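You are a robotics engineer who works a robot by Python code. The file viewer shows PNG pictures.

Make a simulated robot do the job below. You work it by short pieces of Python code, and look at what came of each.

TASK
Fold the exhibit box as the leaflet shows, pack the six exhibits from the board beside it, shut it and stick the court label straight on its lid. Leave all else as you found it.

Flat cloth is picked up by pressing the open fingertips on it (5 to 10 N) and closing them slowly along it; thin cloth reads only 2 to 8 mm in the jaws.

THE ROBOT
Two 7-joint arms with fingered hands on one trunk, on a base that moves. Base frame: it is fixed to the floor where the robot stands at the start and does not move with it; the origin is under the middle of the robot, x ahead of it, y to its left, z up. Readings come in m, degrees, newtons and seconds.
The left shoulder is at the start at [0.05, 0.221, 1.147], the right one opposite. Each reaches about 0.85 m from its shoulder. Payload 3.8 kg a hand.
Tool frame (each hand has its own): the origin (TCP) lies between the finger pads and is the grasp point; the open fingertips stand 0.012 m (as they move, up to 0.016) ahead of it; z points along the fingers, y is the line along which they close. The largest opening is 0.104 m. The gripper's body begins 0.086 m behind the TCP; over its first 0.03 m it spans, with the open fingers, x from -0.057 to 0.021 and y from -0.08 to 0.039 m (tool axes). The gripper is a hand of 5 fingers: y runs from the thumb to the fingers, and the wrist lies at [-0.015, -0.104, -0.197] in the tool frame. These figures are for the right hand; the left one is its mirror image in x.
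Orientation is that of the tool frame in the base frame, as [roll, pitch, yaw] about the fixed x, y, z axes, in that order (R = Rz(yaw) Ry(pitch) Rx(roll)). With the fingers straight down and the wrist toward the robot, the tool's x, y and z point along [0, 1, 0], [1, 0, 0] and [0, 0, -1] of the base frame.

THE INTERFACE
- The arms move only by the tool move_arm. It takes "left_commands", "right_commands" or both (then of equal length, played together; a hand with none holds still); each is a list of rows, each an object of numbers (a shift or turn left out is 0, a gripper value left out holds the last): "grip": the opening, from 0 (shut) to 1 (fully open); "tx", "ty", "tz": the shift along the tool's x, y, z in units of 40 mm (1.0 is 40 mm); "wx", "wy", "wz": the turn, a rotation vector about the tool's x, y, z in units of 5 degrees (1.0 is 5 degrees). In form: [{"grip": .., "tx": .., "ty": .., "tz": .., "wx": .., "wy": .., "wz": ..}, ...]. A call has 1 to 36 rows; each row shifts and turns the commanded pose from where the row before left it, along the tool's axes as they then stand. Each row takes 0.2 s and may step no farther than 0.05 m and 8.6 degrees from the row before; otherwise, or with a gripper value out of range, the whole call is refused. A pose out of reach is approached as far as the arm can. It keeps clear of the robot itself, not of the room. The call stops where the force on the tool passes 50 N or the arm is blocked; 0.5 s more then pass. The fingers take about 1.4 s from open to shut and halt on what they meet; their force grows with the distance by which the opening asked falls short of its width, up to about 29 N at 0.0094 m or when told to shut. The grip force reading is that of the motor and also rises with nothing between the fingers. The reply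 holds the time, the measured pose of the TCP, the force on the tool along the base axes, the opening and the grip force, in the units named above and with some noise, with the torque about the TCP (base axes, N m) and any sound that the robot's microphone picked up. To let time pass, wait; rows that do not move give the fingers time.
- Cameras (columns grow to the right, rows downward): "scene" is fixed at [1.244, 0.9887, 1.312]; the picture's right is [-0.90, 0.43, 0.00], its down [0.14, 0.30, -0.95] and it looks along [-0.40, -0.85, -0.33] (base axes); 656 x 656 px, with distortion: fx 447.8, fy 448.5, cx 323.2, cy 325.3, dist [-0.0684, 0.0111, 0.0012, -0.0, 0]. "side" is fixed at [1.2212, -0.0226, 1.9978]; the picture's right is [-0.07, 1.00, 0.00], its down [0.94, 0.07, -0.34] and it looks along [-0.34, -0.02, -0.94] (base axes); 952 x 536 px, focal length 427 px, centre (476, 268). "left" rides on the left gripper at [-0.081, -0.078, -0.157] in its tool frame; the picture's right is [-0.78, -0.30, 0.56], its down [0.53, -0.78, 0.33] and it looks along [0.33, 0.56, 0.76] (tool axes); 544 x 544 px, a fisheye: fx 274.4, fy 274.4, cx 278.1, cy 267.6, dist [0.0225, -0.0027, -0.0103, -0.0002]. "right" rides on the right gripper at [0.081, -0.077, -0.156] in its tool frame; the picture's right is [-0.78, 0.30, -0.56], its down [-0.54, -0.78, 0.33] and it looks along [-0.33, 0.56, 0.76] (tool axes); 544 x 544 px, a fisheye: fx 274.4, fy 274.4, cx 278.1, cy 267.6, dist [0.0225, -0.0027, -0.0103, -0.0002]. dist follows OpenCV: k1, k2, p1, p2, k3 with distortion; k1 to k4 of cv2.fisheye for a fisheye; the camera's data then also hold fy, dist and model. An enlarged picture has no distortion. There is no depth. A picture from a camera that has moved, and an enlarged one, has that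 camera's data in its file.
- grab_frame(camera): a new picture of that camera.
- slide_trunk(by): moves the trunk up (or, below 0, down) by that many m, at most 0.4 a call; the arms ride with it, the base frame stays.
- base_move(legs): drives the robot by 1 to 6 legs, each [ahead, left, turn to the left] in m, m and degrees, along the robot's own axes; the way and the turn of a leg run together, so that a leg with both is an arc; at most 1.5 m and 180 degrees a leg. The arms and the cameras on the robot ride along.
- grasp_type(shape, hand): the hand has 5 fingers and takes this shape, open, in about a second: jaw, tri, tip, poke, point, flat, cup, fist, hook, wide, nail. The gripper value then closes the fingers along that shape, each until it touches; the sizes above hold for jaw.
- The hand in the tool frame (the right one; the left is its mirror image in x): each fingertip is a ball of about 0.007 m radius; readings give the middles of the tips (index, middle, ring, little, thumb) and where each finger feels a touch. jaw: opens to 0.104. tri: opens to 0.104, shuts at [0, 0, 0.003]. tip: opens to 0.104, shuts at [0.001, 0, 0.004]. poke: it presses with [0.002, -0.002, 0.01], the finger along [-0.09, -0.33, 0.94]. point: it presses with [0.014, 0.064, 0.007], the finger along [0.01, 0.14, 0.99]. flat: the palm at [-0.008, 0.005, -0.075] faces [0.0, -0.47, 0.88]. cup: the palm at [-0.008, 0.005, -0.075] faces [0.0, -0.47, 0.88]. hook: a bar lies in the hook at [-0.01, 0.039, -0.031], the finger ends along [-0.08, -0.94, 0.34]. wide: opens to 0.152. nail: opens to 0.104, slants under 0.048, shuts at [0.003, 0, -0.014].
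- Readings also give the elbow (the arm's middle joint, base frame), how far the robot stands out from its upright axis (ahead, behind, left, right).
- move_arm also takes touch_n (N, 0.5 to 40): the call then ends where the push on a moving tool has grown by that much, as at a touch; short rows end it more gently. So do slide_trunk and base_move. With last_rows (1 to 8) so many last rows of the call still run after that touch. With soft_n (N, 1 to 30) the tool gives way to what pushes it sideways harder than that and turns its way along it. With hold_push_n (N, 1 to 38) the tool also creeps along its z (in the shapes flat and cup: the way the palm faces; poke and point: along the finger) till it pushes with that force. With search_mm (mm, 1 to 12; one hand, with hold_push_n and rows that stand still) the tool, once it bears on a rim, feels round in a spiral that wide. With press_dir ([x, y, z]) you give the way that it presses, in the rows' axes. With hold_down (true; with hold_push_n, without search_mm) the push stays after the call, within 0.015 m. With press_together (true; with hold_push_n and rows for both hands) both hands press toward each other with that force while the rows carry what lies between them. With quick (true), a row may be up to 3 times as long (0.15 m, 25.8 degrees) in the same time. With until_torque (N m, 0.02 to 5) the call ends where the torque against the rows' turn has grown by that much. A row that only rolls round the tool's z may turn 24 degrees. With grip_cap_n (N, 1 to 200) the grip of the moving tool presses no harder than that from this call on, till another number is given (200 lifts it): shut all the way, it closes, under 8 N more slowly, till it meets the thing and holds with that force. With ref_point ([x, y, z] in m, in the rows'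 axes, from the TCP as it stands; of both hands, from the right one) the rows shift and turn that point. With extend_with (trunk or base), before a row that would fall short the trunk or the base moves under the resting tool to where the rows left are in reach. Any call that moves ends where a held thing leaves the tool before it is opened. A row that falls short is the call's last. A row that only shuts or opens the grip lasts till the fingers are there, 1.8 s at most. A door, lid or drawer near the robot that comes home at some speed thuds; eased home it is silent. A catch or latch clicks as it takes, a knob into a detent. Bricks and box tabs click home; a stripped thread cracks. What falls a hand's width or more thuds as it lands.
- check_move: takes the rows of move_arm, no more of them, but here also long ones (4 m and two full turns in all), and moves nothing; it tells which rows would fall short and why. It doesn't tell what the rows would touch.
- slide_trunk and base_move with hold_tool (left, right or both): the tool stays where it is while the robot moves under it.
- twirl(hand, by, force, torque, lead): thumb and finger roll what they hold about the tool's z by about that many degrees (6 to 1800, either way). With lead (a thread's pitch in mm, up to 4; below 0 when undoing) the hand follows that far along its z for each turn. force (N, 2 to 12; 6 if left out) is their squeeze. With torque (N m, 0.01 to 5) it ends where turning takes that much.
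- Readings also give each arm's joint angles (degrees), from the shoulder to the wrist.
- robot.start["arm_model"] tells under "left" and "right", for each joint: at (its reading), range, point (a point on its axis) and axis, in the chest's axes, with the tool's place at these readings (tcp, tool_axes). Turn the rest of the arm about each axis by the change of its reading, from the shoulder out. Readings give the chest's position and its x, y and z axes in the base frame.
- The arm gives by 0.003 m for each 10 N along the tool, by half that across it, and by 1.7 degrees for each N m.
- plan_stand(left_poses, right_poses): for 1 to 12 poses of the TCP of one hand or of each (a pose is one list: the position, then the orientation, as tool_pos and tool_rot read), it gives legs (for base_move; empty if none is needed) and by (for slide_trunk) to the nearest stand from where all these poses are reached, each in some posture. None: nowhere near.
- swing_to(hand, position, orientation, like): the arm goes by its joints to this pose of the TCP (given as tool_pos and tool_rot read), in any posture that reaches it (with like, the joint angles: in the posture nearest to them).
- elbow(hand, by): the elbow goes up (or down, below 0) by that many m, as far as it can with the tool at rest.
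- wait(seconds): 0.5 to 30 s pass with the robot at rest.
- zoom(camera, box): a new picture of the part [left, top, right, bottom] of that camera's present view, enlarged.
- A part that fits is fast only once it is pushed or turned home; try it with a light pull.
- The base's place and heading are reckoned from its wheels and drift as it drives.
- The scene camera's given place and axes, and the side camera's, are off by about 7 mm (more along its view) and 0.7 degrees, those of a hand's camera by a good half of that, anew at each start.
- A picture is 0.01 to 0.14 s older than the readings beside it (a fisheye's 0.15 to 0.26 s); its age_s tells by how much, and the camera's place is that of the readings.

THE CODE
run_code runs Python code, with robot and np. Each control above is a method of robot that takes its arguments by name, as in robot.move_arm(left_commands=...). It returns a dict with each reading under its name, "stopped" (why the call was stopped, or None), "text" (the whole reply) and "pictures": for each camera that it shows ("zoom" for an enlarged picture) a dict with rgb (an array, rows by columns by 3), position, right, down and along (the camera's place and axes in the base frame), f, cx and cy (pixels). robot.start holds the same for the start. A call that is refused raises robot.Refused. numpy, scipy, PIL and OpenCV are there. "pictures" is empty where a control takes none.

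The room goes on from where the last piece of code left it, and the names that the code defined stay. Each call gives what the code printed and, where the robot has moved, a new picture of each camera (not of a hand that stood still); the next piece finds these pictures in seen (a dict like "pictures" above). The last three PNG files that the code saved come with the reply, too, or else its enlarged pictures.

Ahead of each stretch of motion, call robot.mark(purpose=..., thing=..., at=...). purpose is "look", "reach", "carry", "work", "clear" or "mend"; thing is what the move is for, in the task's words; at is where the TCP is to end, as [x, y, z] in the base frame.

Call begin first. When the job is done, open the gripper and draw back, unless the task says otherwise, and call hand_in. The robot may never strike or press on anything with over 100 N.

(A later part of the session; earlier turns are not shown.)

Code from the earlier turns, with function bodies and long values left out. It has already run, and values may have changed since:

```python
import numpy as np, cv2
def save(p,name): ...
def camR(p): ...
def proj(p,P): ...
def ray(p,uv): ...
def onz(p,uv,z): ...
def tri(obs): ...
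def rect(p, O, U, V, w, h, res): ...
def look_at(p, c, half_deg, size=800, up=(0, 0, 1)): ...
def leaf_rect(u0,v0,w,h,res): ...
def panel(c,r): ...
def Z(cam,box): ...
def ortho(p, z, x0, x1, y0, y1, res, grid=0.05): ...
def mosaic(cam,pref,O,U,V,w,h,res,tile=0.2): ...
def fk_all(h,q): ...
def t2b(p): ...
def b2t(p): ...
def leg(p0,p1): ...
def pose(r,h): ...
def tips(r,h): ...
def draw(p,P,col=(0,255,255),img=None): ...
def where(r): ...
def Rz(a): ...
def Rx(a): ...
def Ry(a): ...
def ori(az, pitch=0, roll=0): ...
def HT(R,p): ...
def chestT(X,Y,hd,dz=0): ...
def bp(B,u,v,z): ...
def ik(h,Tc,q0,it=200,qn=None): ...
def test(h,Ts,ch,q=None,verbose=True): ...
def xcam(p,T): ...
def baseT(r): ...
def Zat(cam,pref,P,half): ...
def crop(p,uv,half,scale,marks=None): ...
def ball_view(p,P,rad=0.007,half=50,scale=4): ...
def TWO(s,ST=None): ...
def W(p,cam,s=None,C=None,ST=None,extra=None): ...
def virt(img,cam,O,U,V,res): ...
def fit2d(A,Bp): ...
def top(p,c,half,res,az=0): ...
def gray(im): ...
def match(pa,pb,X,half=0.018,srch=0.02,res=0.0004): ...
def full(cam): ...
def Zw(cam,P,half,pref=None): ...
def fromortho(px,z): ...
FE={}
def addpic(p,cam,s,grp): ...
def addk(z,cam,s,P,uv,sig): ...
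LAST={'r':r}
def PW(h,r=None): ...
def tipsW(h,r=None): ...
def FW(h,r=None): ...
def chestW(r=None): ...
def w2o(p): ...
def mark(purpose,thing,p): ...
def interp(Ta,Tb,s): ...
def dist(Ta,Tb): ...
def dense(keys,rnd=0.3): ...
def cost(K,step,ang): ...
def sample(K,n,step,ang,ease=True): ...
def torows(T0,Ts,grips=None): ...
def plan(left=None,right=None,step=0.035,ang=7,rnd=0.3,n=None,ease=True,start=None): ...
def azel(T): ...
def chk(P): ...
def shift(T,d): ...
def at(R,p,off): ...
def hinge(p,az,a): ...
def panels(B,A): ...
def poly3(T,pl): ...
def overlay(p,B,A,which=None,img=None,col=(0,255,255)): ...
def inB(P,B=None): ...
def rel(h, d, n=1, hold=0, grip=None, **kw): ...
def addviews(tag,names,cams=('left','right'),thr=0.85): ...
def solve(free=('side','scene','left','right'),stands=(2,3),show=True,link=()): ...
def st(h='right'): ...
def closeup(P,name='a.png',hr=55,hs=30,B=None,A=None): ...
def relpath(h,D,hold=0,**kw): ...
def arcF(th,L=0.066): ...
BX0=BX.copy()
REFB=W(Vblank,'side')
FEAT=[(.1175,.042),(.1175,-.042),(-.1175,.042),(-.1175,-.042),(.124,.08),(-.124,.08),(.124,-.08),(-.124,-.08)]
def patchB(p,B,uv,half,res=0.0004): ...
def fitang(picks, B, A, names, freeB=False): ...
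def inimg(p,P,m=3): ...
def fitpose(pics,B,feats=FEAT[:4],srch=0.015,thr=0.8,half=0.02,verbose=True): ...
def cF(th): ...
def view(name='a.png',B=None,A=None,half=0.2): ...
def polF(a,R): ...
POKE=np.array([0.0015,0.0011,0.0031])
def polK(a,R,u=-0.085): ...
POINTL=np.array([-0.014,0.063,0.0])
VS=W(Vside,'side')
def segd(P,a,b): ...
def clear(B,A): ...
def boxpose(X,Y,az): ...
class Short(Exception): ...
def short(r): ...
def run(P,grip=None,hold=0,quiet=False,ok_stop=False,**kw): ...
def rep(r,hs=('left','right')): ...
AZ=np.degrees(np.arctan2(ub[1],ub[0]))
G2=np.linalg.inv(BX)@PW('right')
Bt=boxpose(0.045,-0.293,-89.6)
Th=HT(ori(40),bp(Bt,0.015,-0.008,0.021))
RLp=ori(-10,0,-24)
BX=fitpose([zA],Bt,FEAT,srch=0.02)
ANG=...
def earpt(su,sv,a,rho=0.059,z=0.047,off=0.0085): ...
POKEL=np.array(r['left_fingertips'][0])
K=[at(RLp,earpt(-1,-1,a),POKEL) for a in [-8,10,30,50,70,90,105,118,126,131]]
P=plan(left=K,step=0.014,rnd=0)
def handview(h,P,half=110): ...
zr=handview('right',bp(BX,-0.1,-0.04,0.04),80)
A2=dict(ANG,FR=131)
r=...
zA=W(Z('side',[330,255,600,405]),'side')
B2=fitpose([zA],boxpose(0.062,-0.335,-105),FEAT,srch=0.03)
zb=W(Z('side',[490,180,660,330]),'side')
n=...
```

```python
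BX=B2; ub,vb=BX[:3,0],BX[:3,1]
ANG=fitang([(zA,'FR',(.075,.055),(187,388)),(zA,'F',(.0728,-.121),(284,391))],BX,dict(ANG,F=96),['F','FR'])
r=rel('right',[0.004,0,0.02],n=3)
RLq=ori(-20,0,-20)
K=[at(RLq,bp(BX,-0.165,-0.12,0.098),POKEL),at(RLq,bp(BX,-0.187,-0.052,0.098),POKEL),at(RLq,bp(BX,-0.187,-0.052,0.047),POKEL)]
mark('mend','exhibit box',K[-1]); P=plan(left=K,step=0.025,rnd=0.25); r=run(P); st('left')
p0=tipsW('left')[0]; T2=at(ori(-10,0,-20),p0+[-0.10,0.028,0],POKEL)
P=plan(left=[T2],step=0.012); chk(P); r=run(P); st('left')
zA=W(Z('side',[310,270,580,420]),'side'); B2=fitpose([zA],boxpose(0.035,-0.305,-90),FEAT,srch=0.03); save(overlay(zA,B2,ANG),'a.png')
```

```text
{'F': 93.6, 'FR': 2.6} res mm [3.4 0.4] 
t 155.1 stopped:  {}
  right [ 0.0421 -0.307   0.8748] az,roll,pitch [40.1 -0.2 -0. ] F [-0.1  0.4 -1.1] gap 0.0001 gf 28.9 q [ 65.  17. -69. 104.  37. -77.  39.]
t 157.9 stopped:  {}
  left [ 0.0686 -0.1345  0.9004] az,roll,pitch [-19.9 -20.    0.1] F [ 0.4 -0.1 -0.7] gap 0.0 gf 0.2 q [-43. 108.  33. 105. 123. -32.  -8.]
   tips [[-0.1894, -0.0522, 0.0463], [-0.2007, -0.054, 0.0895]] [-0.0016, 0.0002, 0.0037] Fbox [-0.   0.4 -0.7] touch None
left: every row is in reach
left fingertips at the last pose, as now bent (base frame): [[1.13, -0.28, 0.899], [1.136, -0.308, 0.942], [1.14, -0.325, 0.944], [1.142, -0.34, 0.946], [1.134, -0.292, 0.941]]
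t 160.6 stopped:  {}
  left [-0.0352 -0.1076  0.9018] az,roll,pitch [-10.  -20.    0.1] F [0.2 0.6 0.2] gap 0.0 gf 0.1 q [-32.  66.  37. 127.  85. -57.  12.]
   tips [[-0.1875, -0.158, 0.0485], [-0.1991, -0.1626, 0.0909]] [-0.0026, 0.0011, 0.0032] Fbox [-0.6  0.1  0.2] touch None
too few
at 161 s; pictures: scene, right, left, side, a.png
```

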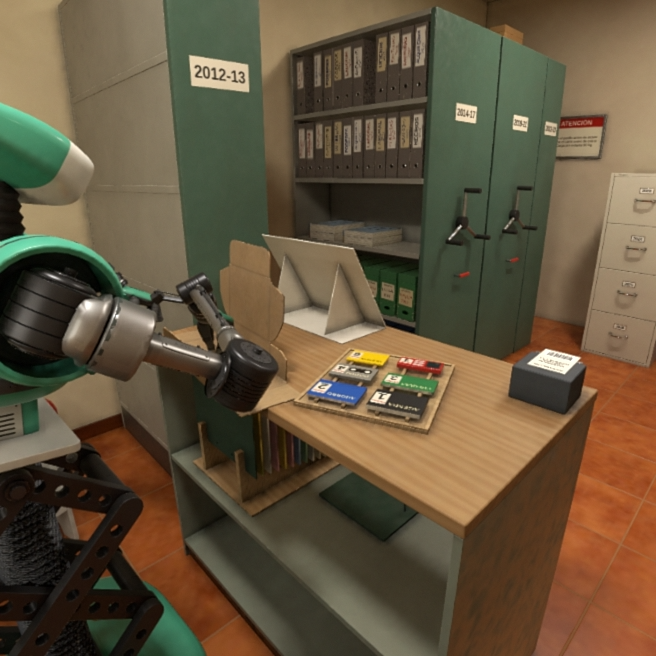

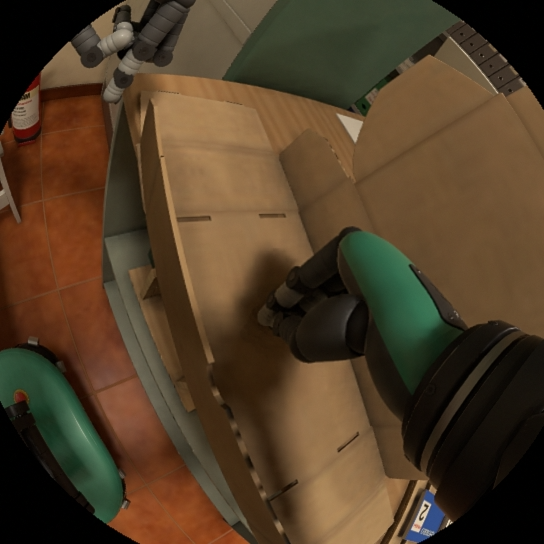

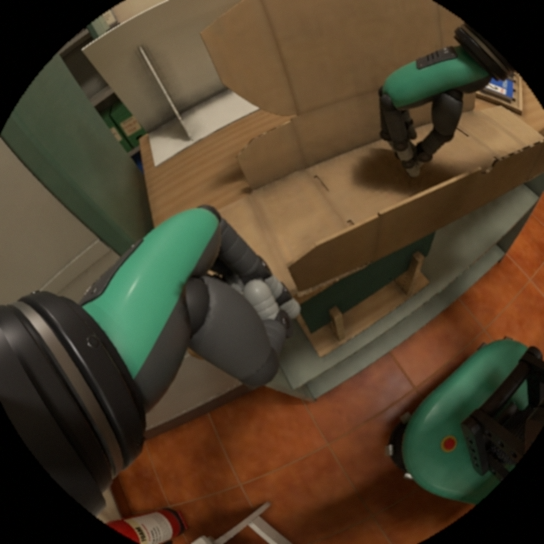

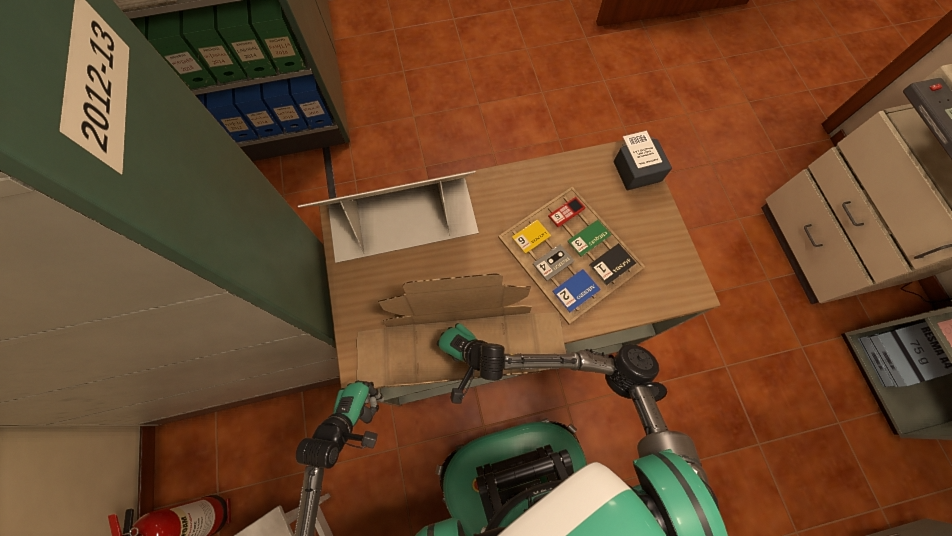

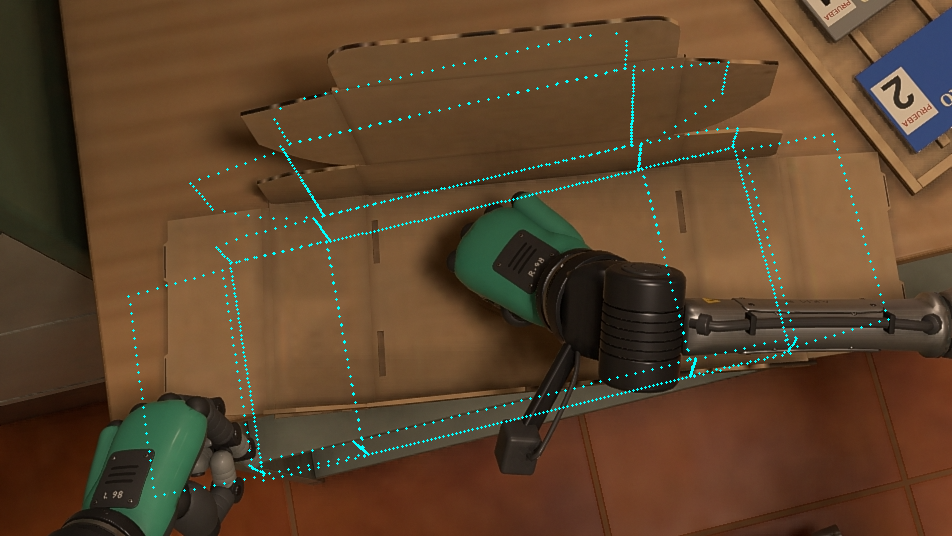

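```python
def findpose(p,Bg,feats=FEAT[:4],rng=0.05,yaw=12):
    res=0.0008; half=0.02; best=None
    T=[]
    for f in feats:
        a=cv2.GaussianBlur(patchB(REFB,BX0,f,half,res),(0,0),0.8); T.append(a-cv2.GaussianBlur(a,(0,0),5))
    for dy in np.arange(-yaw,yaw+0.1,1.0):
        B=Bg@HT(Rz(dy),[0,0,0]); ms=[]
        for f,a in zip(feats,T):
            b=cv2.GaussianBlur(patchB(p,B,f,half+rng,res),(0,0),0.8); b=b-cv2.GaussianBlur(b,(0,0),5)
            ms.append(cv2.dilate(np.clip(cv2.matchTemplate(b,a,cv2.TM_CCOEFF_NORMED),0,1)**3,np.ones((3,3))))
        m=np.sum(ms,0); j,i=np.unravel_index(m.argmax(),m.shape)
        if best is None or m[j,i]>best[0]: best=(m[j,i],B@HT(np.eye(3),[i*res-rng,rng-j*res,0]))
    return fitpose([p],best[1],feats,srch=0.006,thr=0.7,verbose=False)
def setB(B):
    global BX,ub,vb,AZ
    BX=B; ub,vb=B[:3,0],B[:3,1]; AZ=np.degrees(np.arctan2(vb[1],vb[0]))   # AZ: heading of the box's back
setB(findpose(zA,boxpose(0.048,-0.337,-97))); print(AZ,np.round(inB(tipsW('right')),3))
ANG=fitang([(zA,'DR',(.064,-.126),(242,114)),(zA,'DL',(.064,.126),(777,63)),(zA,'KL',(.075,.055),(781,134)),(zA,'KR',(.075,-.055),(258,184)),(zA,'F',(.0728,-.121),(357,408))],BX,ANG,['K','L','F'])
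save(overlay(zA,BX,ANG),'a.png')
TIPL=np.array([0.0,0.049,0.003])
def earpath(su,sv,sched,off3,rho=0.062):
    return [at(ori(AZ+su*az,p,su*ro),earpt(su,sv,a,rho,z),off3) for a,z,az,p,ro in sched]
schedK=[(-10,.013,-5,-13,12),(10,.013,5,-13,12),(35,.014,22,-12,10),(60,.016,38,-10,6),(85,.018,50,-8,3),(105,.02,58,-6,0),(120,.021,62,-6,0),(131,.021,64,-6,0)]
K=earpath(-1,1,schedK,TIPL); print([azel(k) for k in K])
o=test('left',K,chestW(),q=LAST['r']['left_joint angles'])
print(np.round(inB([(k@[0,-0.049,0.003,1])[:3] for k in K]),3))
```

```text
pose [ 0.0499 -0.3281  0.8512] az -97.52 res 0.0002 3
-7.521910821017953 [[-0.026 -0.015  0.02 ]
 [-0.014 -0.001  0.02 ]
 [-0.006  0.013  0.024]
 [ 0.003  0.025  0.036]
 [-0.022 -0.008  0.023]]
{'K': 88.4, 'L': -3.5, 'F': 84.7} res mm [2.2 2.4 1.8 1.7 6. ] 
[array([ -2.5, -12. , -13. ]), array([-12.5, -12. , -13. ]), array([-29.5, -10. , -12. ]), array([-45.5,  -6. , -10. ]), array([-57.5,  -3. ,  -8. ]), array([-65.5,   0. ,  -6. ]), array([-69.5,   0. ,  -6. ]), array([-71.5,   0. ,  -6. ])]
l err 0.0000 [-49. 134.  33.  93. 115. -33.  25.] marg 13 el [-0.2   0.01  1.24] wr [ 0.07 -0.1   1.09]
l err 0.0000 [-48. 130.  32.  94. 123. -35.   6.] marg 17 el [-0.21  0.02  1.24] wr [ 0.06 -0.07  1.09]
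l err 0.0000 [-47. 127.  33.  94. 130. -39. -17.] marg 19 el [-0.22  0.03  1.23] wr [ 0.06 -0.06  1.09]
l err 0.0000 [-46. 125.  32.  97. 131. -41. -34.] marg 20 el [-0.23  0.03  1.23] wr [ 0.05 -0.06  1.09]
l err 0.0000 [-46. 125.  33.  99. 133. -41. -46.] marg 20 el [-0.23  0.03  1.23] wr [ 0.04 -0.08  1.09]
l err 0.0000 [-48. 126.  35. 100. 135. -40. -54.] marg 18 el [-0.23  0.03  1.23] wr [ 0.04 -0.09  1.09]
l err 0.0000 [-50. 129.  38.  98. 137. -41. -57.] marg 16 el [-0.21  0.02  1.23] wr [ 0.05 -0.11  1.09]
l err 0.0000 [-52. 131.  40.  97. 138. -42. -59.] marg 14 el [-0.2   0.01  1.23] wr [ 0.06 -0.12  1.09]
[[-0.177  0.005  0.035]
 [-0.196 -0.016  0.035]
 [-0.216 -0.035  0.034]
 [-0.22  -0.043  0.033]
 [-0.21  -0.042  0.032]
 [-0.196 -0.033  0.03 ]
 [-0.183 -0.023  0.031]
 [-0.174 -0.014  0.031]]
at 161 s; pictures: a.png
```

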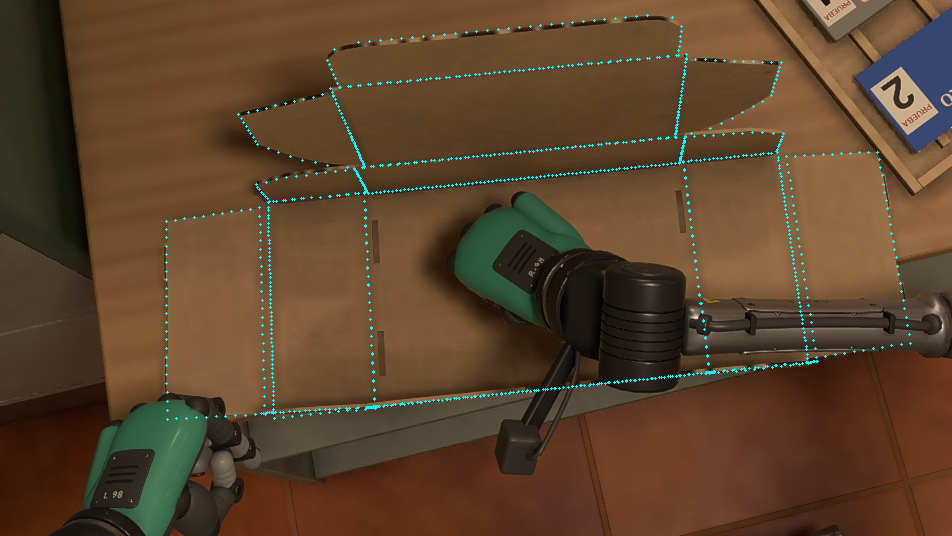

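```python
p=W(Z('side',[310,270,580,420]),'side')
save(p['rgb'],'a.png') if False else None
import inspect
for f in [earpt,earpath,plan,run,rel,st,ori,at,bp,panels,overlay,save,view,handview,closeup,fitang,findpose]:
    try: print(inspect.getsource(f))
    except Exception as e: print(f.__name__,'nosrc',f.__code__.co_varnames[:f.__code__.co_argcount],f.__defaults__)
print(schedK if not callable(schedK) else 'callable',TIPL,POINTL,POKE,POKEL)
st('left');st('right')
```

```text
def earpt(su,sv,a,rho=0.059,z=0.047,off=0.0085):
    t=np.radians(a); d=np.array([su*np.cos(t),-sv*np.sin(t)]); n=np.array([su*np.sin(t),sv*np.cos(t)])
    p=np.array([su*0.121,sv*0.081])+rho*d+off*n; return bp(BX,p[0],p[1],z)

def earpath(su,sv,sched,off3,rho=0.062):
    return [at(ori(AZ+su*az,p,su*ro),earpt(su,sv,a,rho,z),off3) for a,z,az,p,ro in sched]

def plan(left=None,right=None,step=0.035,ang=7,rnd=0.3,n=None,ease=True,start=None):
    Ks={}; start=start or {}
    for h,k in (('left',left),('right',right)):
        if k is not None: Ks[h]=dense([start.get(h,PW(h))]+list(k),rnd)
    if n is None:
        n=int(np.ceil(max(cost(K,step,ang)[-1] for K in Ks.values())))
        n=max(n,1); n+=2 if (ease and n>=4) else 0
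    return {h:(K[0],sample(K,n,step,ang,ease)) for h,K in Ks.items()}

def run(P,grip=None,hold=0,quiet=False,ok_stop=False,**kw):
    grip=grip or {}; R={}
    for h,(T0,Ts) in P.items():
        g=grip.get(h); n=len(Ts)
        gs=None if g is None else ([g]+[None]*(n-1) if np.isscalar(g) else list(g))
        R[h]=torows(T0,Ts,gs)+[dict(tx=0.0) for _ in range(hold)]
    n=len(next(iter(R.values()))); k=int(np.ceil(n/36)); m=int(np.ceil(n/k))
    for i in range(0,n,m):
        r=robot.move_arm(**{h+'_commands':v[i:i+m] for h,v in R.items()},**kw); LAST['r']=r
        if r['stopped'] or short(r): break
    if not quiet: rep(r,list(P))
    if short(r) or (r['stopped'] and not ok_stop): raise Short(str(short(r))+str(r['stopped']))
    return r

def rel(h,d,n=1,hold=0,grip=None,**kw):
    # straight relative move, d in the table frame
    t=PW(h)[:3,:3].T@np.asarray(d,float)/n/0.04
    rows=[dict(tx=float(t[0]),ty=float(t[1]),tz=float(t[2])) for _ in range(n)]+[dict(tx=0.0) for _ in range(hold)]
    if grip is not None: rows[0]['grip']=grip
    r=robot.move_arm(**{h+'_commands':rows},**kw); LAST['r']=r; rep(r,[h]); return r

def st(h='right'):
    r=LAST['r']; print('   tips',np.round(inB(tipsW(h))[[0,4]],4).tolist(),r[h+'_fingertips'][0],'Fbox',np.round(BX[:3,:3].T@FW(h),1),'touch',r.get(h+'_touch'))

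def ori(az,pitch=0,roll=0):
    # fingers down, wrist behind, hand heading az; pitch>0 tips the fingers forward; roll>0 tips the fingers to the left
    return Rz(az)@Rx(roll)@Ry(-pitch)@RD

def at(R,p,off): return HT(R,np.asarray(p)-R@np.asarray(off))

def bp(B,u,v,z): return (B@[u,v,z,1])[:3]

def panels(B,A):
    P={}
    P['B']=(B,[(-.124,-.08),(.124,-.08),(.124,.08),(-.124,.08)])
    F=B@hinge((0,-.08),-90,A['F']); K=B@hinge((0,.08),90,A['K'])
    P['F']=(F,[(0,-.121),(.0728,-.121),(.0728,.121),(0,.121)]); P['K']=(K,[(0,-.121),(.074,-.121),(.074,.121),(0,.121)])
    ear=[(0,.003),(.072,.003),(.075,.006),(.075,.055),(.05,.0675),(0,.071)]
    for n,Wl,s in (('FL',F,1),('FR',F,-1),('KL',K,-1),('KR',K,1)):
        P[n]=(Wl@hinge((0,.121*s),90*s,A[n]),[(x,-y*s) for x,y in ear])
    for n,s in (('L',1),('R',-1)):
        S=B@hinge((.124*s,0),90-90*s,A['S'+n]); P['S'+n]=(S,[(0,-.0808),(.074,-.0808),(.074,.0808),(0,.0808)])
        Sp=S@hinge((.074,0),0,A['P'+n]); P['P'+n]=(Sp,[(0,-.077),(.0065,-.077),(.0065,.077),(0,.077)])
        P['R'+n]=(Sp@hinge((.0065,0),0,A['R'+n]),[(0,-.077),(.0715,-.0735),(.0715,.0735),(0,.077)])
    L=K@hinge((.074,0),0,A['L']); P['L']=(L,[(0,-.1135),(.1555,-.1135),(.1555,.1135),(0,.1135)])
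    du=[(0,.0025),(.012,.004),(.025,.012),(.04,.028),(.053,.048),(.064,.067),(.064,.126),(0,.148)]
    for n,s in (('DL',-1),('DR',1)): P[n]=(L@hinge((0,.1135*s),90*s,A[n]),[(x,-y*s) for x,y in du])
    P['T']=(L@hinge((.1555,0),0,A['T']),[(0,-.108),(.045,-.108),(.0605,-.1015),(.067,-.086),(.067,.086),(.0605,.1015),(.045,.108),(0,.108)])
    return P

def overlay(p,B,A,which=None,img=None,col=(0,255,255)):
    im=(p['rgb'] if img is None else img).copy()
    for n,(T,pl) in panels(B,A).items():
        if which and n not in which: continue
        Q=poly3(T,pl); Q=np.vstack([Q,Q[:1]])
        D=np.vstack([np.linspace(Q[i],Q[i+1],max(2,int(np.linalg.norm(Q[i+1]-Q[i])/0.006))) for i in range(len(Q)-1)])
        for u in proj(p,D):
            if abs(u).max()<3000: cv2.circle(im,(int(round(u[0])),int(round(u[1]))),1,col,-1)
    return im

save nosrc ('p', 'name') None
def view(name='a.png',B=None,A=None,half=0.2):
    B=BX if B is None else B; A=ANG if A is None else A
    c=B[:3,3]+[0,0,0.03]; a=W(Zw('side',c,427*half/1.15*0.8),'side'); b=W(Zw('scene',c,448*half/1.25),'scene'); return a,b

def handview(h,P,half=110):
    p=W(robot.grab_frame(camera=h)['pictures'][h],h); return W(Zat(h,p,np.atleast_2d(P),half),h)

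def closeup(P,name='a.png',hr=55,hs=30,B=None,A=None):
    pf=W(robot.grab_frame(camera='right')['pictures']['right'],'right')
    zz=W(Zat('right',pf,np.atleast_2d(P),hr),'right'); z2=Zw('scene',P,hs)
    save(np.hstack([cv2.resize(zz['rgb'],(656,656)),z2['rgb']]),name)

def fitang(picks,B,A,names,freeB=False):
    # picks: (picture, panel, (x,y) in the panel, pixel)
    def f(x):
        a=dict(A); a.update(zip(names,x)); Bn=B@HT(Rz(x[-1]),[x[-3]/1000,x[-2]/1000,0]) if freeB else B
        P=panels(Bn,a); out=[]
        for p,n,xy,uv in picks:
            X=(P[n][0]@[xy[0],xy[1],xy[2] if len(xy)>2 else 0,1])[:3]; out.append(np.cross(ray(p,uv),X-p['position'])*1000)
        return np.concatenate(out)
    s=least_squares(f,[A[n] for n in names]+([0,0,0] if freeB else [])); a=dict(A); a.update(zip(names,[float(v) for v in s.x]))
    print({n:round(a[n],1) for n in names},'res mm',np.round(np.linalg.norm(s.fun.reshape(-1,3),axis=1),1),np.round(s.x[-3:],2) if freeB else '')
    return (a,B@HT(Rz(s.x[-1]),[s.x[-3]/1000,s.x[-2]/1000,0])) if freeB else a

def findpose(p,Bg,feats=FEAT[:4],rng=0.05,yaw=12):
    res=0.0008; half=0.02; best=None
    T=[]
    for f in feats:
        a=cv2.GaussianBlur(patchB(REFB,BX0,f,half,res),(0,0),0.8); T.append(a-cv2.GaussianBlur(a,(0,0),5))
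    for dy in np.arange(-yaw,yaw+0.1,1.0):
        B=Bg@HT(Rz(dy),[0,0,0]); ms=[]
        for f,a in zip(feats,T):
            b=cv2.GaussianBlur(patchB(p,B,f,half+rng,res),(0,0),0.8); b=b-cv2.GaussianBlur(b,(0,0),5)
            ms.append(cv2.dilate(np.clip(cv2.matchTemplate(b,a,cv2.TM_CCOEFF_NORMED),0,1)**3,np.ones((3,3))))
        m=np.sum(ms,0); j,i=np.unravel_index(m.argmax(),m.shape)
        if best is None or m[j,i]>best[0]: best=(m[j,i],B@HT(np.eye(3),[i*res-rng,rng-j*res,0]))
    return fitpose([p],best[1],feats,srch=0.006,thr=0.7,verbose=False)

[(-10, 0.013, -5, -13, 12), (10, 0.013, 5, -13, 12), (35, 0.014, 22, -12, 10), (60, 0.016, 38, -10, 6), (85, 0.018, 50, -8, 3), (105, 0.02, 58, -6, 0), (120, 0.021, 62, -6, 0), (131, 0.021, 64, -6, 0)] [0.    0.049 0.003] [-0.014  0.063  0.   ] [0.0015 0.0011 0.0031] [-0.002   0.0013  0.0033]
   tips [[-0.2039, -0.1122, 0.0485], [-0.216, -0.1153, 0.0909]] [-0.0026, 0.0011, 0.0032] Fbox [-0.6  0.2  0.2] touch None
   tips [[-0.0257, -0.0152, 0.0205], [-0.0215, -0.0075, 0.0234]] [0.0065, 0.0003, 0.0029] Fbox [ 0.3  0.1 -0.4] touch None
at 161 s; pictures: 333_zoom.png
```

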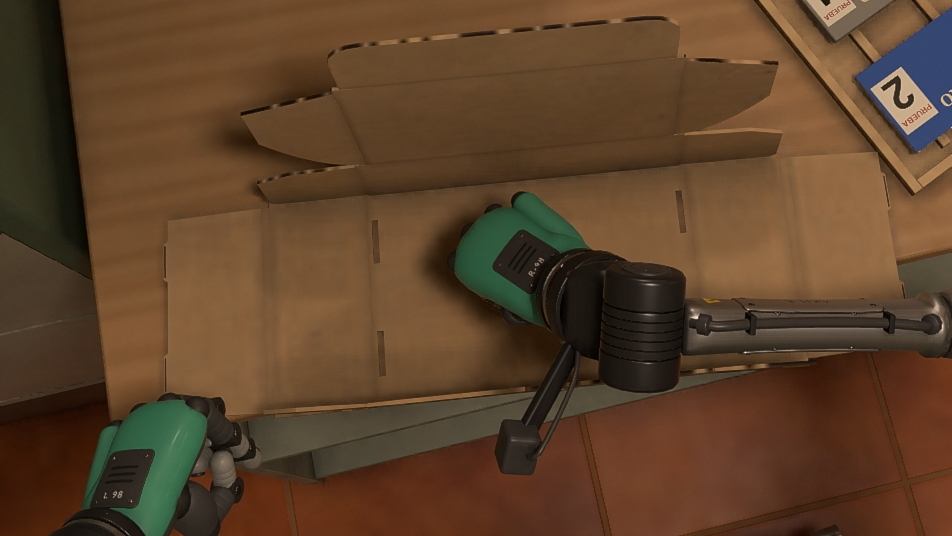

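```python
a,b=view(half=0.3)
save(overlay(a,BX,ANG),'a.png'); save(overlay(b,BX,ANG),'b.png')
s=W(robot.grab_frame(camera='side')['pictures']['side'],'side'); save(s['rgb'],'c.png')
print(ANG, BX)
print(LAST['r']['text'])
```

```text
{'F': 84.67184188853662, 'K': 88.44863966208793, 'FL': 0, 'FR': 2.5706878597339, 'KL': 0, 'KR': 0, 'SL': 0, 'SR': 0, 'PL': 0, 'PR': 0, 'RL': 0, 'RR': 0, 'L': -3.5201060604979393, 'DL': 0, 'DR': 0, 'T': 0} [[-0.13090533  0.99139487  0.          0.04985251]
 [-0.99139487 -0.13090533  0.         -0.32808653]
 [ 0.          0.          1.          0.85120831]
 [ 0.          0.          0.          1.        ]]
time_s: 160.6
left_tool_pos: [1.131, -0.2827, 0.9018]
left_tool_rot: [179.9, 20.0, -86.4]
left_force: [-0.1, -0.6, 0.2]
left_ft_torque: [0.0, -0.03, 0.0]
left_finger_gap: 0.0
left_gripper_force: 0.1
left_shape: poke
left_fingertips: [[-0.0026, 0.0011, 0.0032], [0.009, -0.0037, -0.0467], [0.0255, -0.0071, -0.0545], [0.0381, -0.0074, -0.0621], [-0.0059, -0.0024, -0.0407]]
left_joint angles: [-32.0, 66.4, 37.1, 127.2, 84.9, -56.6, 12.2]
left_elbow: [1.5692, -0.3574, 1.0522]
right_tool_pos: [1.0093, -0.1082, 0.8746]
right_tool_rot: [-180.0, 0.2, -36.3]
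right_force: [-0.1, 0.3, -0.4]
right_ft_torque: [0.01, 0.02, -0.02]
right_finger_gap: 0.0001
right_gripper_force: 28.7
right_shape: jaw
right_fingertips: [[0.0065, 0.0003, 0.0029], [-0.0114, 0.0014, 0.0031], [-0.0276, 0.0041, -0.0002], [-0.0425, 0.006, -0.0124], [-0.002, 0.0024, 0.0]]
right_joint angles: [64.5, 17.3, -68.7, 104.2, 37.2, -76.8, 38.7]
right_elbow: [1.0691, 0.3062, 0.9959]
left joints allow a turn about the tool's z of: [180.0, -180.0]
trunk travel left (down, up): [-0.225, 0.232]
robot x, y, heading: [1.433, 0.1212, -163.6]
stands out: [0.525, 0.37, 0.569, 0.358]
chest position: [1.421, 0.1158, 1.1526]
chest axes: [[-0.9495, -0.2799, -0.1416], [0.2827, -0.9592, -0.0001], [-0.1358, -0.0401, 0.9899]]
at 161 s; pictures: a.png, b.png, c.png
```

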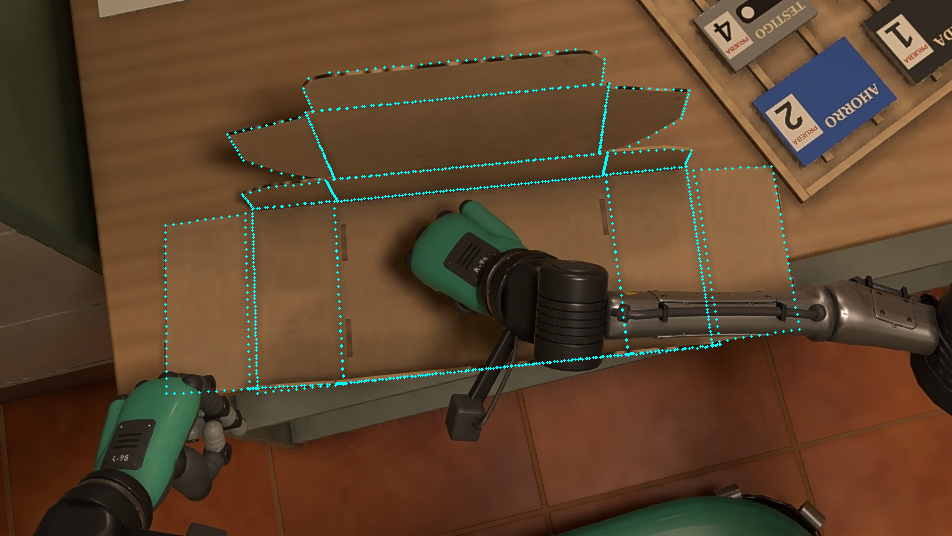

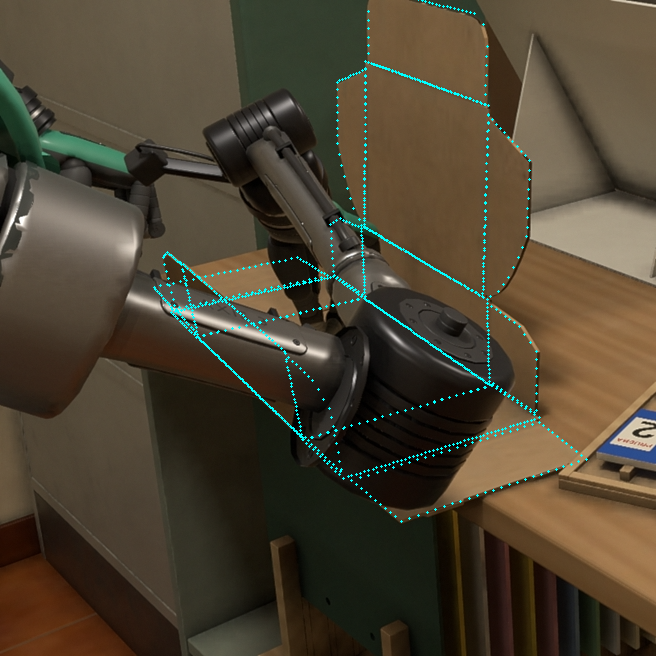

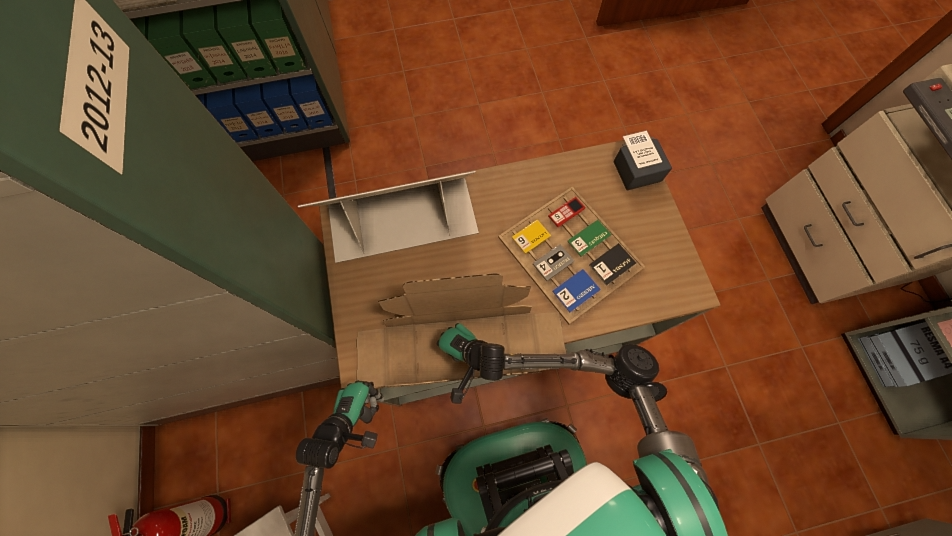

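```python
EP=earpath(-1,1,schedK,TIPL)
E0=EP[0]
print('start idx',inB(np.array([earpt(-1,1,-10,0.062,0.013)])))
# approach: outside of the ear's end
A1=at(ori(AZ+5,-13,-12),bp(BX,-0.222,0.075,0.075),TIPL)
A2=at(ori(AZ+5,-13,-12),bp(BX,-0.222,0.105,0.03),TIPL)
UPL=at(ori(AZ+2,-5,-15),bp(BX,-0.225,0.02,0.115),TIPL)
TL=PW('left'); TR=PW('right')
L1=shift(TL,[0.0,0.005,0.06])
HR=HT(TR[:3,:3],bp(BX,0.018,-0.006,0.016))
P=plan(left=[L1,UPL],right=[HR]); chk(P)
_=test('left',[L1,UPL,A1,A2]+EP,chestW(),np.array(LAST['r']['left_joint angles']))
print(inB(np.array([T[:3,3] for T in [TL,L1,UPL,A1,A2,E0]])))
```

```text
start idx [[-0.18058207  0.10013705  0.013     ]]
left: every row is in reach
left fingertips at the last pose, as now bent (base frame): [[1.047, -0.307, 0.969], [1.051, -0.331, 1.015], [1.055, -0.348, 1.019], [1.058, -0.362, 1.022], [1.048, -0.315, 1.013]]
right: every row is in reach
right fingertips at the last pose, as now bent (base frame): [[1.005, -0.072, 0.864], [0.991, -0.062, 0.864], [0.976, -0.055, 0.867], [0.963, -0.048, 0.879], [0.998, -0.068, 0.867]]
l err 0.0000 [ -3.  50.  30. 128.  78. -85.  13.] marg 16 el [-0.4   0.03  0.97] wr [-0.12 -0.    1.14]
l err 0.0000 [ 35.  73. -15. 112.  82. -72.  23.] marg 32 el [-0.33  0.08  1.08] wr [-0.03 -0.03  1.17]
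l err 0.0000 [ 56.  57. -34.  96.  72. -83.  22.] marg 32 el [-0.25  0.04  1.05] wr [ 0.05 -0.05  1.15]
l err 0.0000 [ 55.  50. -35.  88.  67. -79.  18.] marg 36 el [-0.23  0.02  1.03] wr [ 0.08 -0.05  1.1 ]
l err 0.0000 [ 52.  49. -37.  93.  63. -78.  24.] marg 37 el [-0.23  0.01  1.01] wr [ 0.07 -0.1   1.09]
l err 0.0000 [ 50.  52. -35.  94.  70. -78.  12.] marg 37 el [-0.25  0.02  1.02] wr [ 0.06 -0.07  1.09]
l err 0.0000 [ 50.  54. -35.  94.  77. -80.  -6.] marg 35 el [-0.25  0.03  1.03] wr [ 0.06 -0.06  1.09]
l err 0.0000 [ 48.  56. -35.  97.  81. -80. -21.] marg 35 el [-0.26  0.03  1.03] wr [ 0.05 -0.06  1.09]
l err 0.0000 [ 48.  56. -35.  99.  83. -80. -31.] marg 35 el [-0.26  0.03  1.03] wr [ 0.04 -0.08  1.09]
l err 0.0000 [ 48.  54. -35. 100.  84. -79. -38.] marg 36 el [-0.26  0.03  1.02] wr [ 0.04 -0.09  1.09]
l err 0.0000 [ 51.  51. -38.  98.  84. -81. -41.] marg 34 el [-0.24  0.02  1.02] wr [ 0.05 -0.11  1.09]
l err 0.0000 [ 53.  49. -39.  97.  84. -82. -42.] marg 33 el [-0.23  0.01  1.02] wr [ 0.06 -0.12  1.09]
[[-0.20747976 -0.11316875  0.05059169]
 [-0.21243674 -0.11382327  0.11059169]
 [-0.22518324 -0.02858807  0.12201186]
 [-0.22078609  0.02785713  0.08864096]
 [-0.22078609  0.05785713  0.04364096]
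 [-0.17936816  0.05299418  0.02664096]]
at 161 s; pictures: scene, side
```

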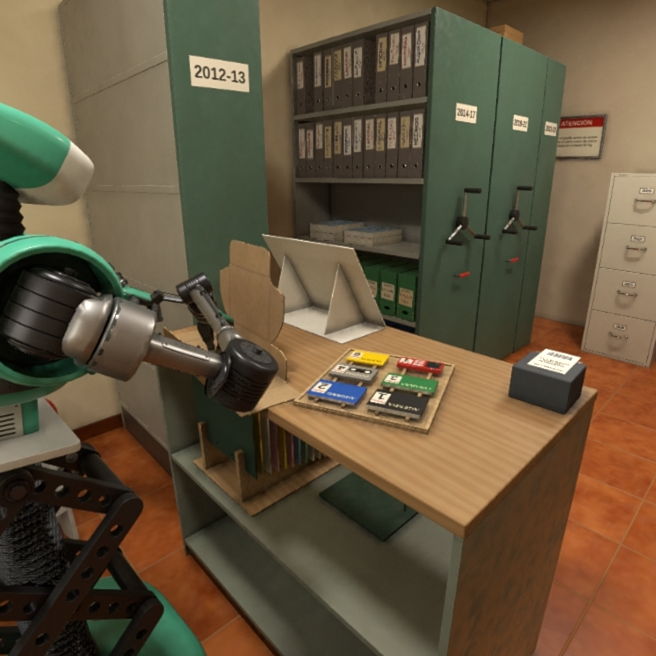

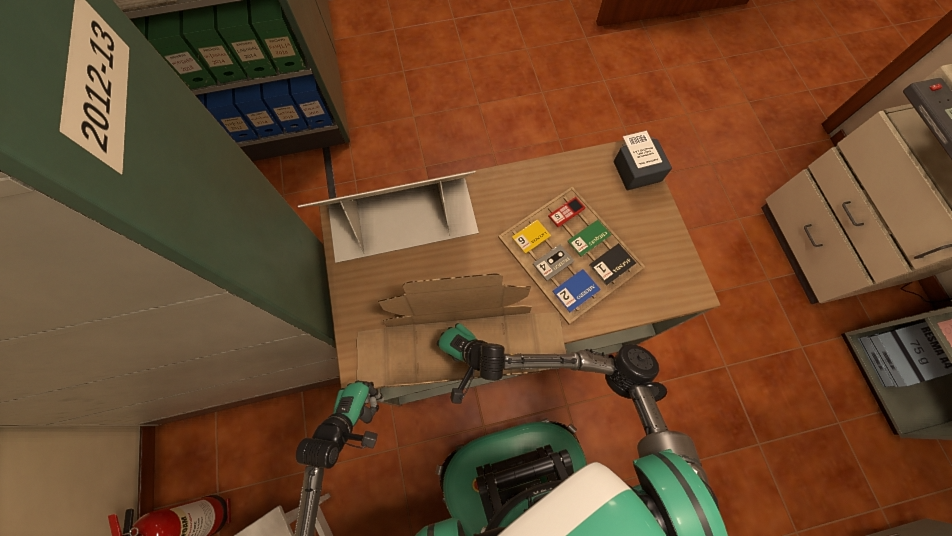

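```python
mark('reach','exhibit box',UPL)
run(P)
LAST['r']=robot.grasp_type(shape='tip',hand='left')
mark('work','exhibit box',bp(BX,0.018,-0.006,0.008))
r=rel('right',[0,0,-0.02],n=4,touch_n=3)
r=rel('right',[0,0,0],n=4,hold_push_n=20,hold_down=True); st('right'); st('left'); print(r['left_fingertips'],r['left_finger_gap'])
a,b=view(half=0.25); save(overlay(a,BX,ANG),'a.png')
```

```text
t 162.2 stopped:  {}
  left [ 0.0519 -0.0999  0.9728] az,roll,pitch [ -5.5 -14.9  -5.4] F [ 0.2 -0.1  0.1] gap 0.0 gf 0.1 q [-26. 100.  34. 112. 100. -51.  22.]
  right [ 0.0403 -0.3463  0.8678] az,roll,pitch [40.1 -0.2 -0. ] F [-0.3  0.1 -0.3] gap 0.0001 gf 29.3 q [ 62.  25. -67. 110.  38. -75.  37.]
t 164.1 stopped: stopped in row 2 (right hand): the force on the tool changed by as much as was asked; the  {}
  right [ 0.0409 -0.3463  0.8636] az,roll,pitch [40.1 -0.2 -0. ] F [-0.2  0.  -0.3] gap 0.0001 gf 29.2 q [ 62.  25. -67. 110.  38. -75.  37.]
t 165.1 stopped:  {'left_mean force': [0.08, 0.07, -0.13], 'right_mean force': [-0.76, 0.74, 13.63], 'right_still pressing with': 20}
  right [ 0.0421 -0.3444  0.8634] az,roll,pitch [40.1 -0.1  0.8] F [ 0.6 -0.9 20.1] gap 0.0001 gf 28.7 q [ 61.  25. -67. 110.  37. -74.  37.]
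   tips [[0.0129, -0.01, 0.0097], [0.0167, -0.0024, 0.0122]] [0.0062, 0.0001, 0.0025] Fbox [ 0.8  0.7 20.1] touch None
   tips [[-0.2252, 0.0288, 0.1153], [-0.224, -0.0894, 0.1255]] [-0.0003, 0.0585, 0.0019] Fbox [ 0.2 -0.  -0.3] touch None
[[-0.0003, 0.0585, 0.0019], [0.009, -0.0037, -0.0467], [0.0255, -0.0071, -0.0545], [0.0358, -0.0079, -0.0624], [-0.0001, -0.0602, 0.0021]] 0.1042
at 165 s; pictures: scene, right, left, side, a.png
```

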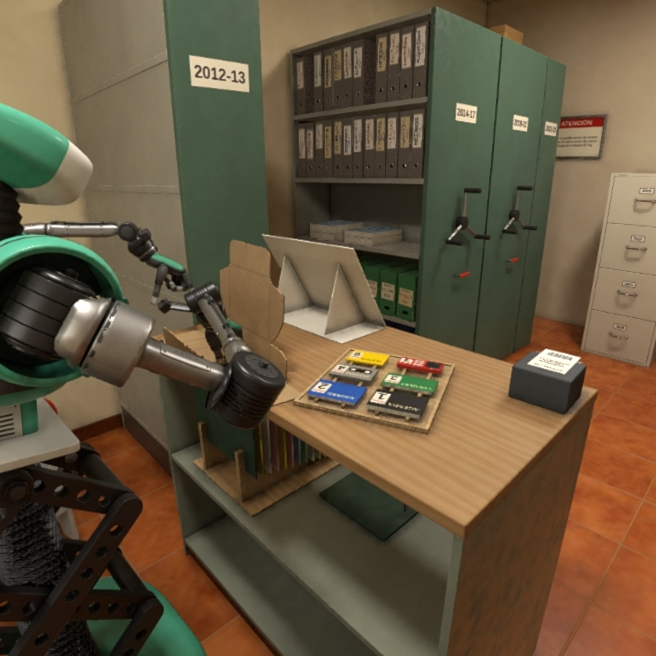

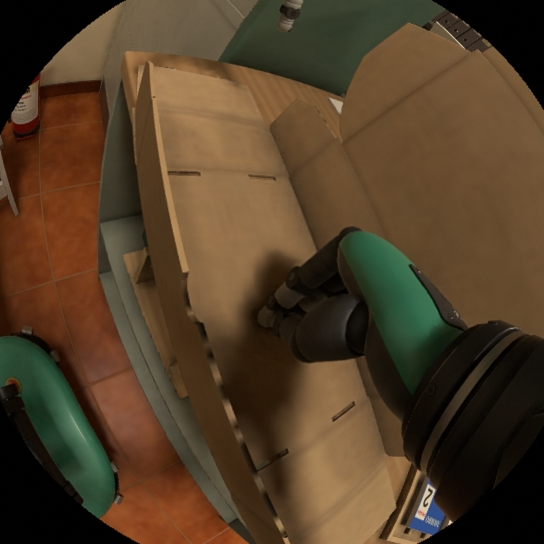

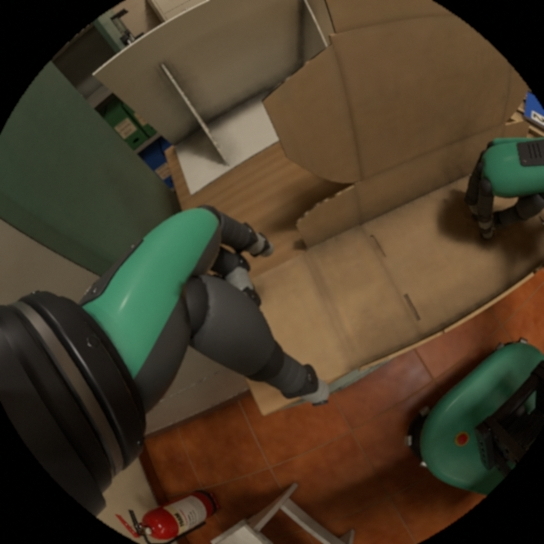

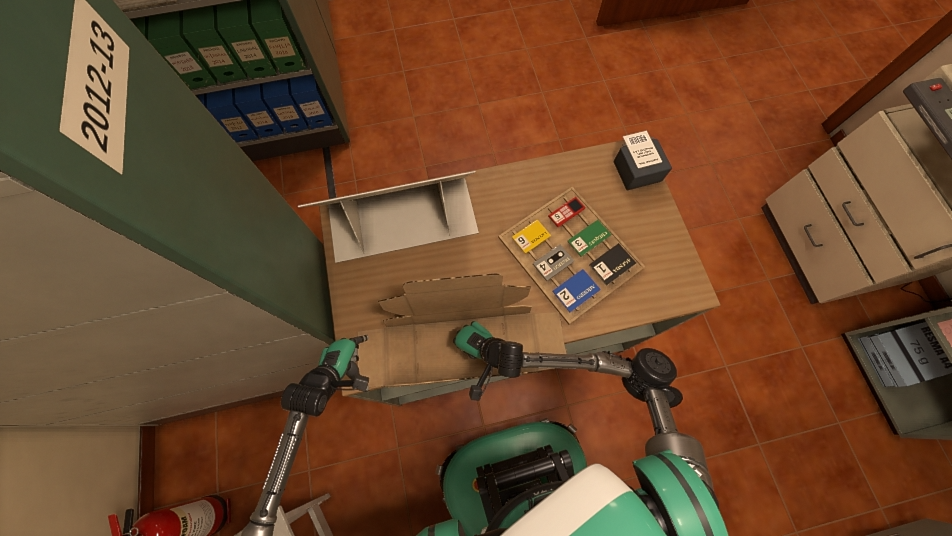

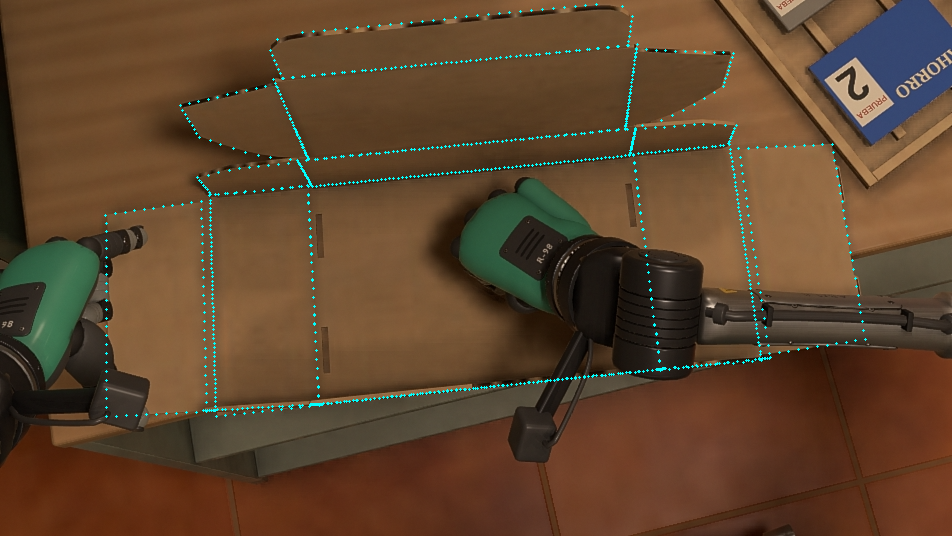

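```python
mark('reach','exhibit box',E0)
P=plan(left=[A1,A2,shift(E0,[0,0,0.002])],step=0.025)
r=run(P,grip={'left':0.82}); st('left')
z=handview('left',earpt(-1,1,0,0.05,0.04),110); save(overlay(z,BX,ANG,['KR','DR','K']),'a.png')
a,b=view(half=0.25); save(overlay(a,BX,ANG),'b.png')
```

```text
t 167.3 stopped:  {'left_touch': [None, [0.0046, 0.023, -0.0286], None, None, None], 'right_still pressing with': 20}
  left [ 0.1257 -0.1538  0.8806] az,roll,pitch [ -2.3 -12.  -12.8] F [ 0.8  4.2 -0.7] gap 0.0892 gf 0.0 q [-51. 131.  37.  93. 112. -36.  26.]
   tips [[-0.1842, 0.0993, 0.0139], [-0.1788, 0.0022, 0.0361]] [0.0005, 0.0492, 0.005] Fbox [-4.3  0.3 -0.7] touch [None, [0.0046, 0.023, -0.0286], None, None, None]
at 167 s; pictures: scene, left, side, a.png, b.png
```

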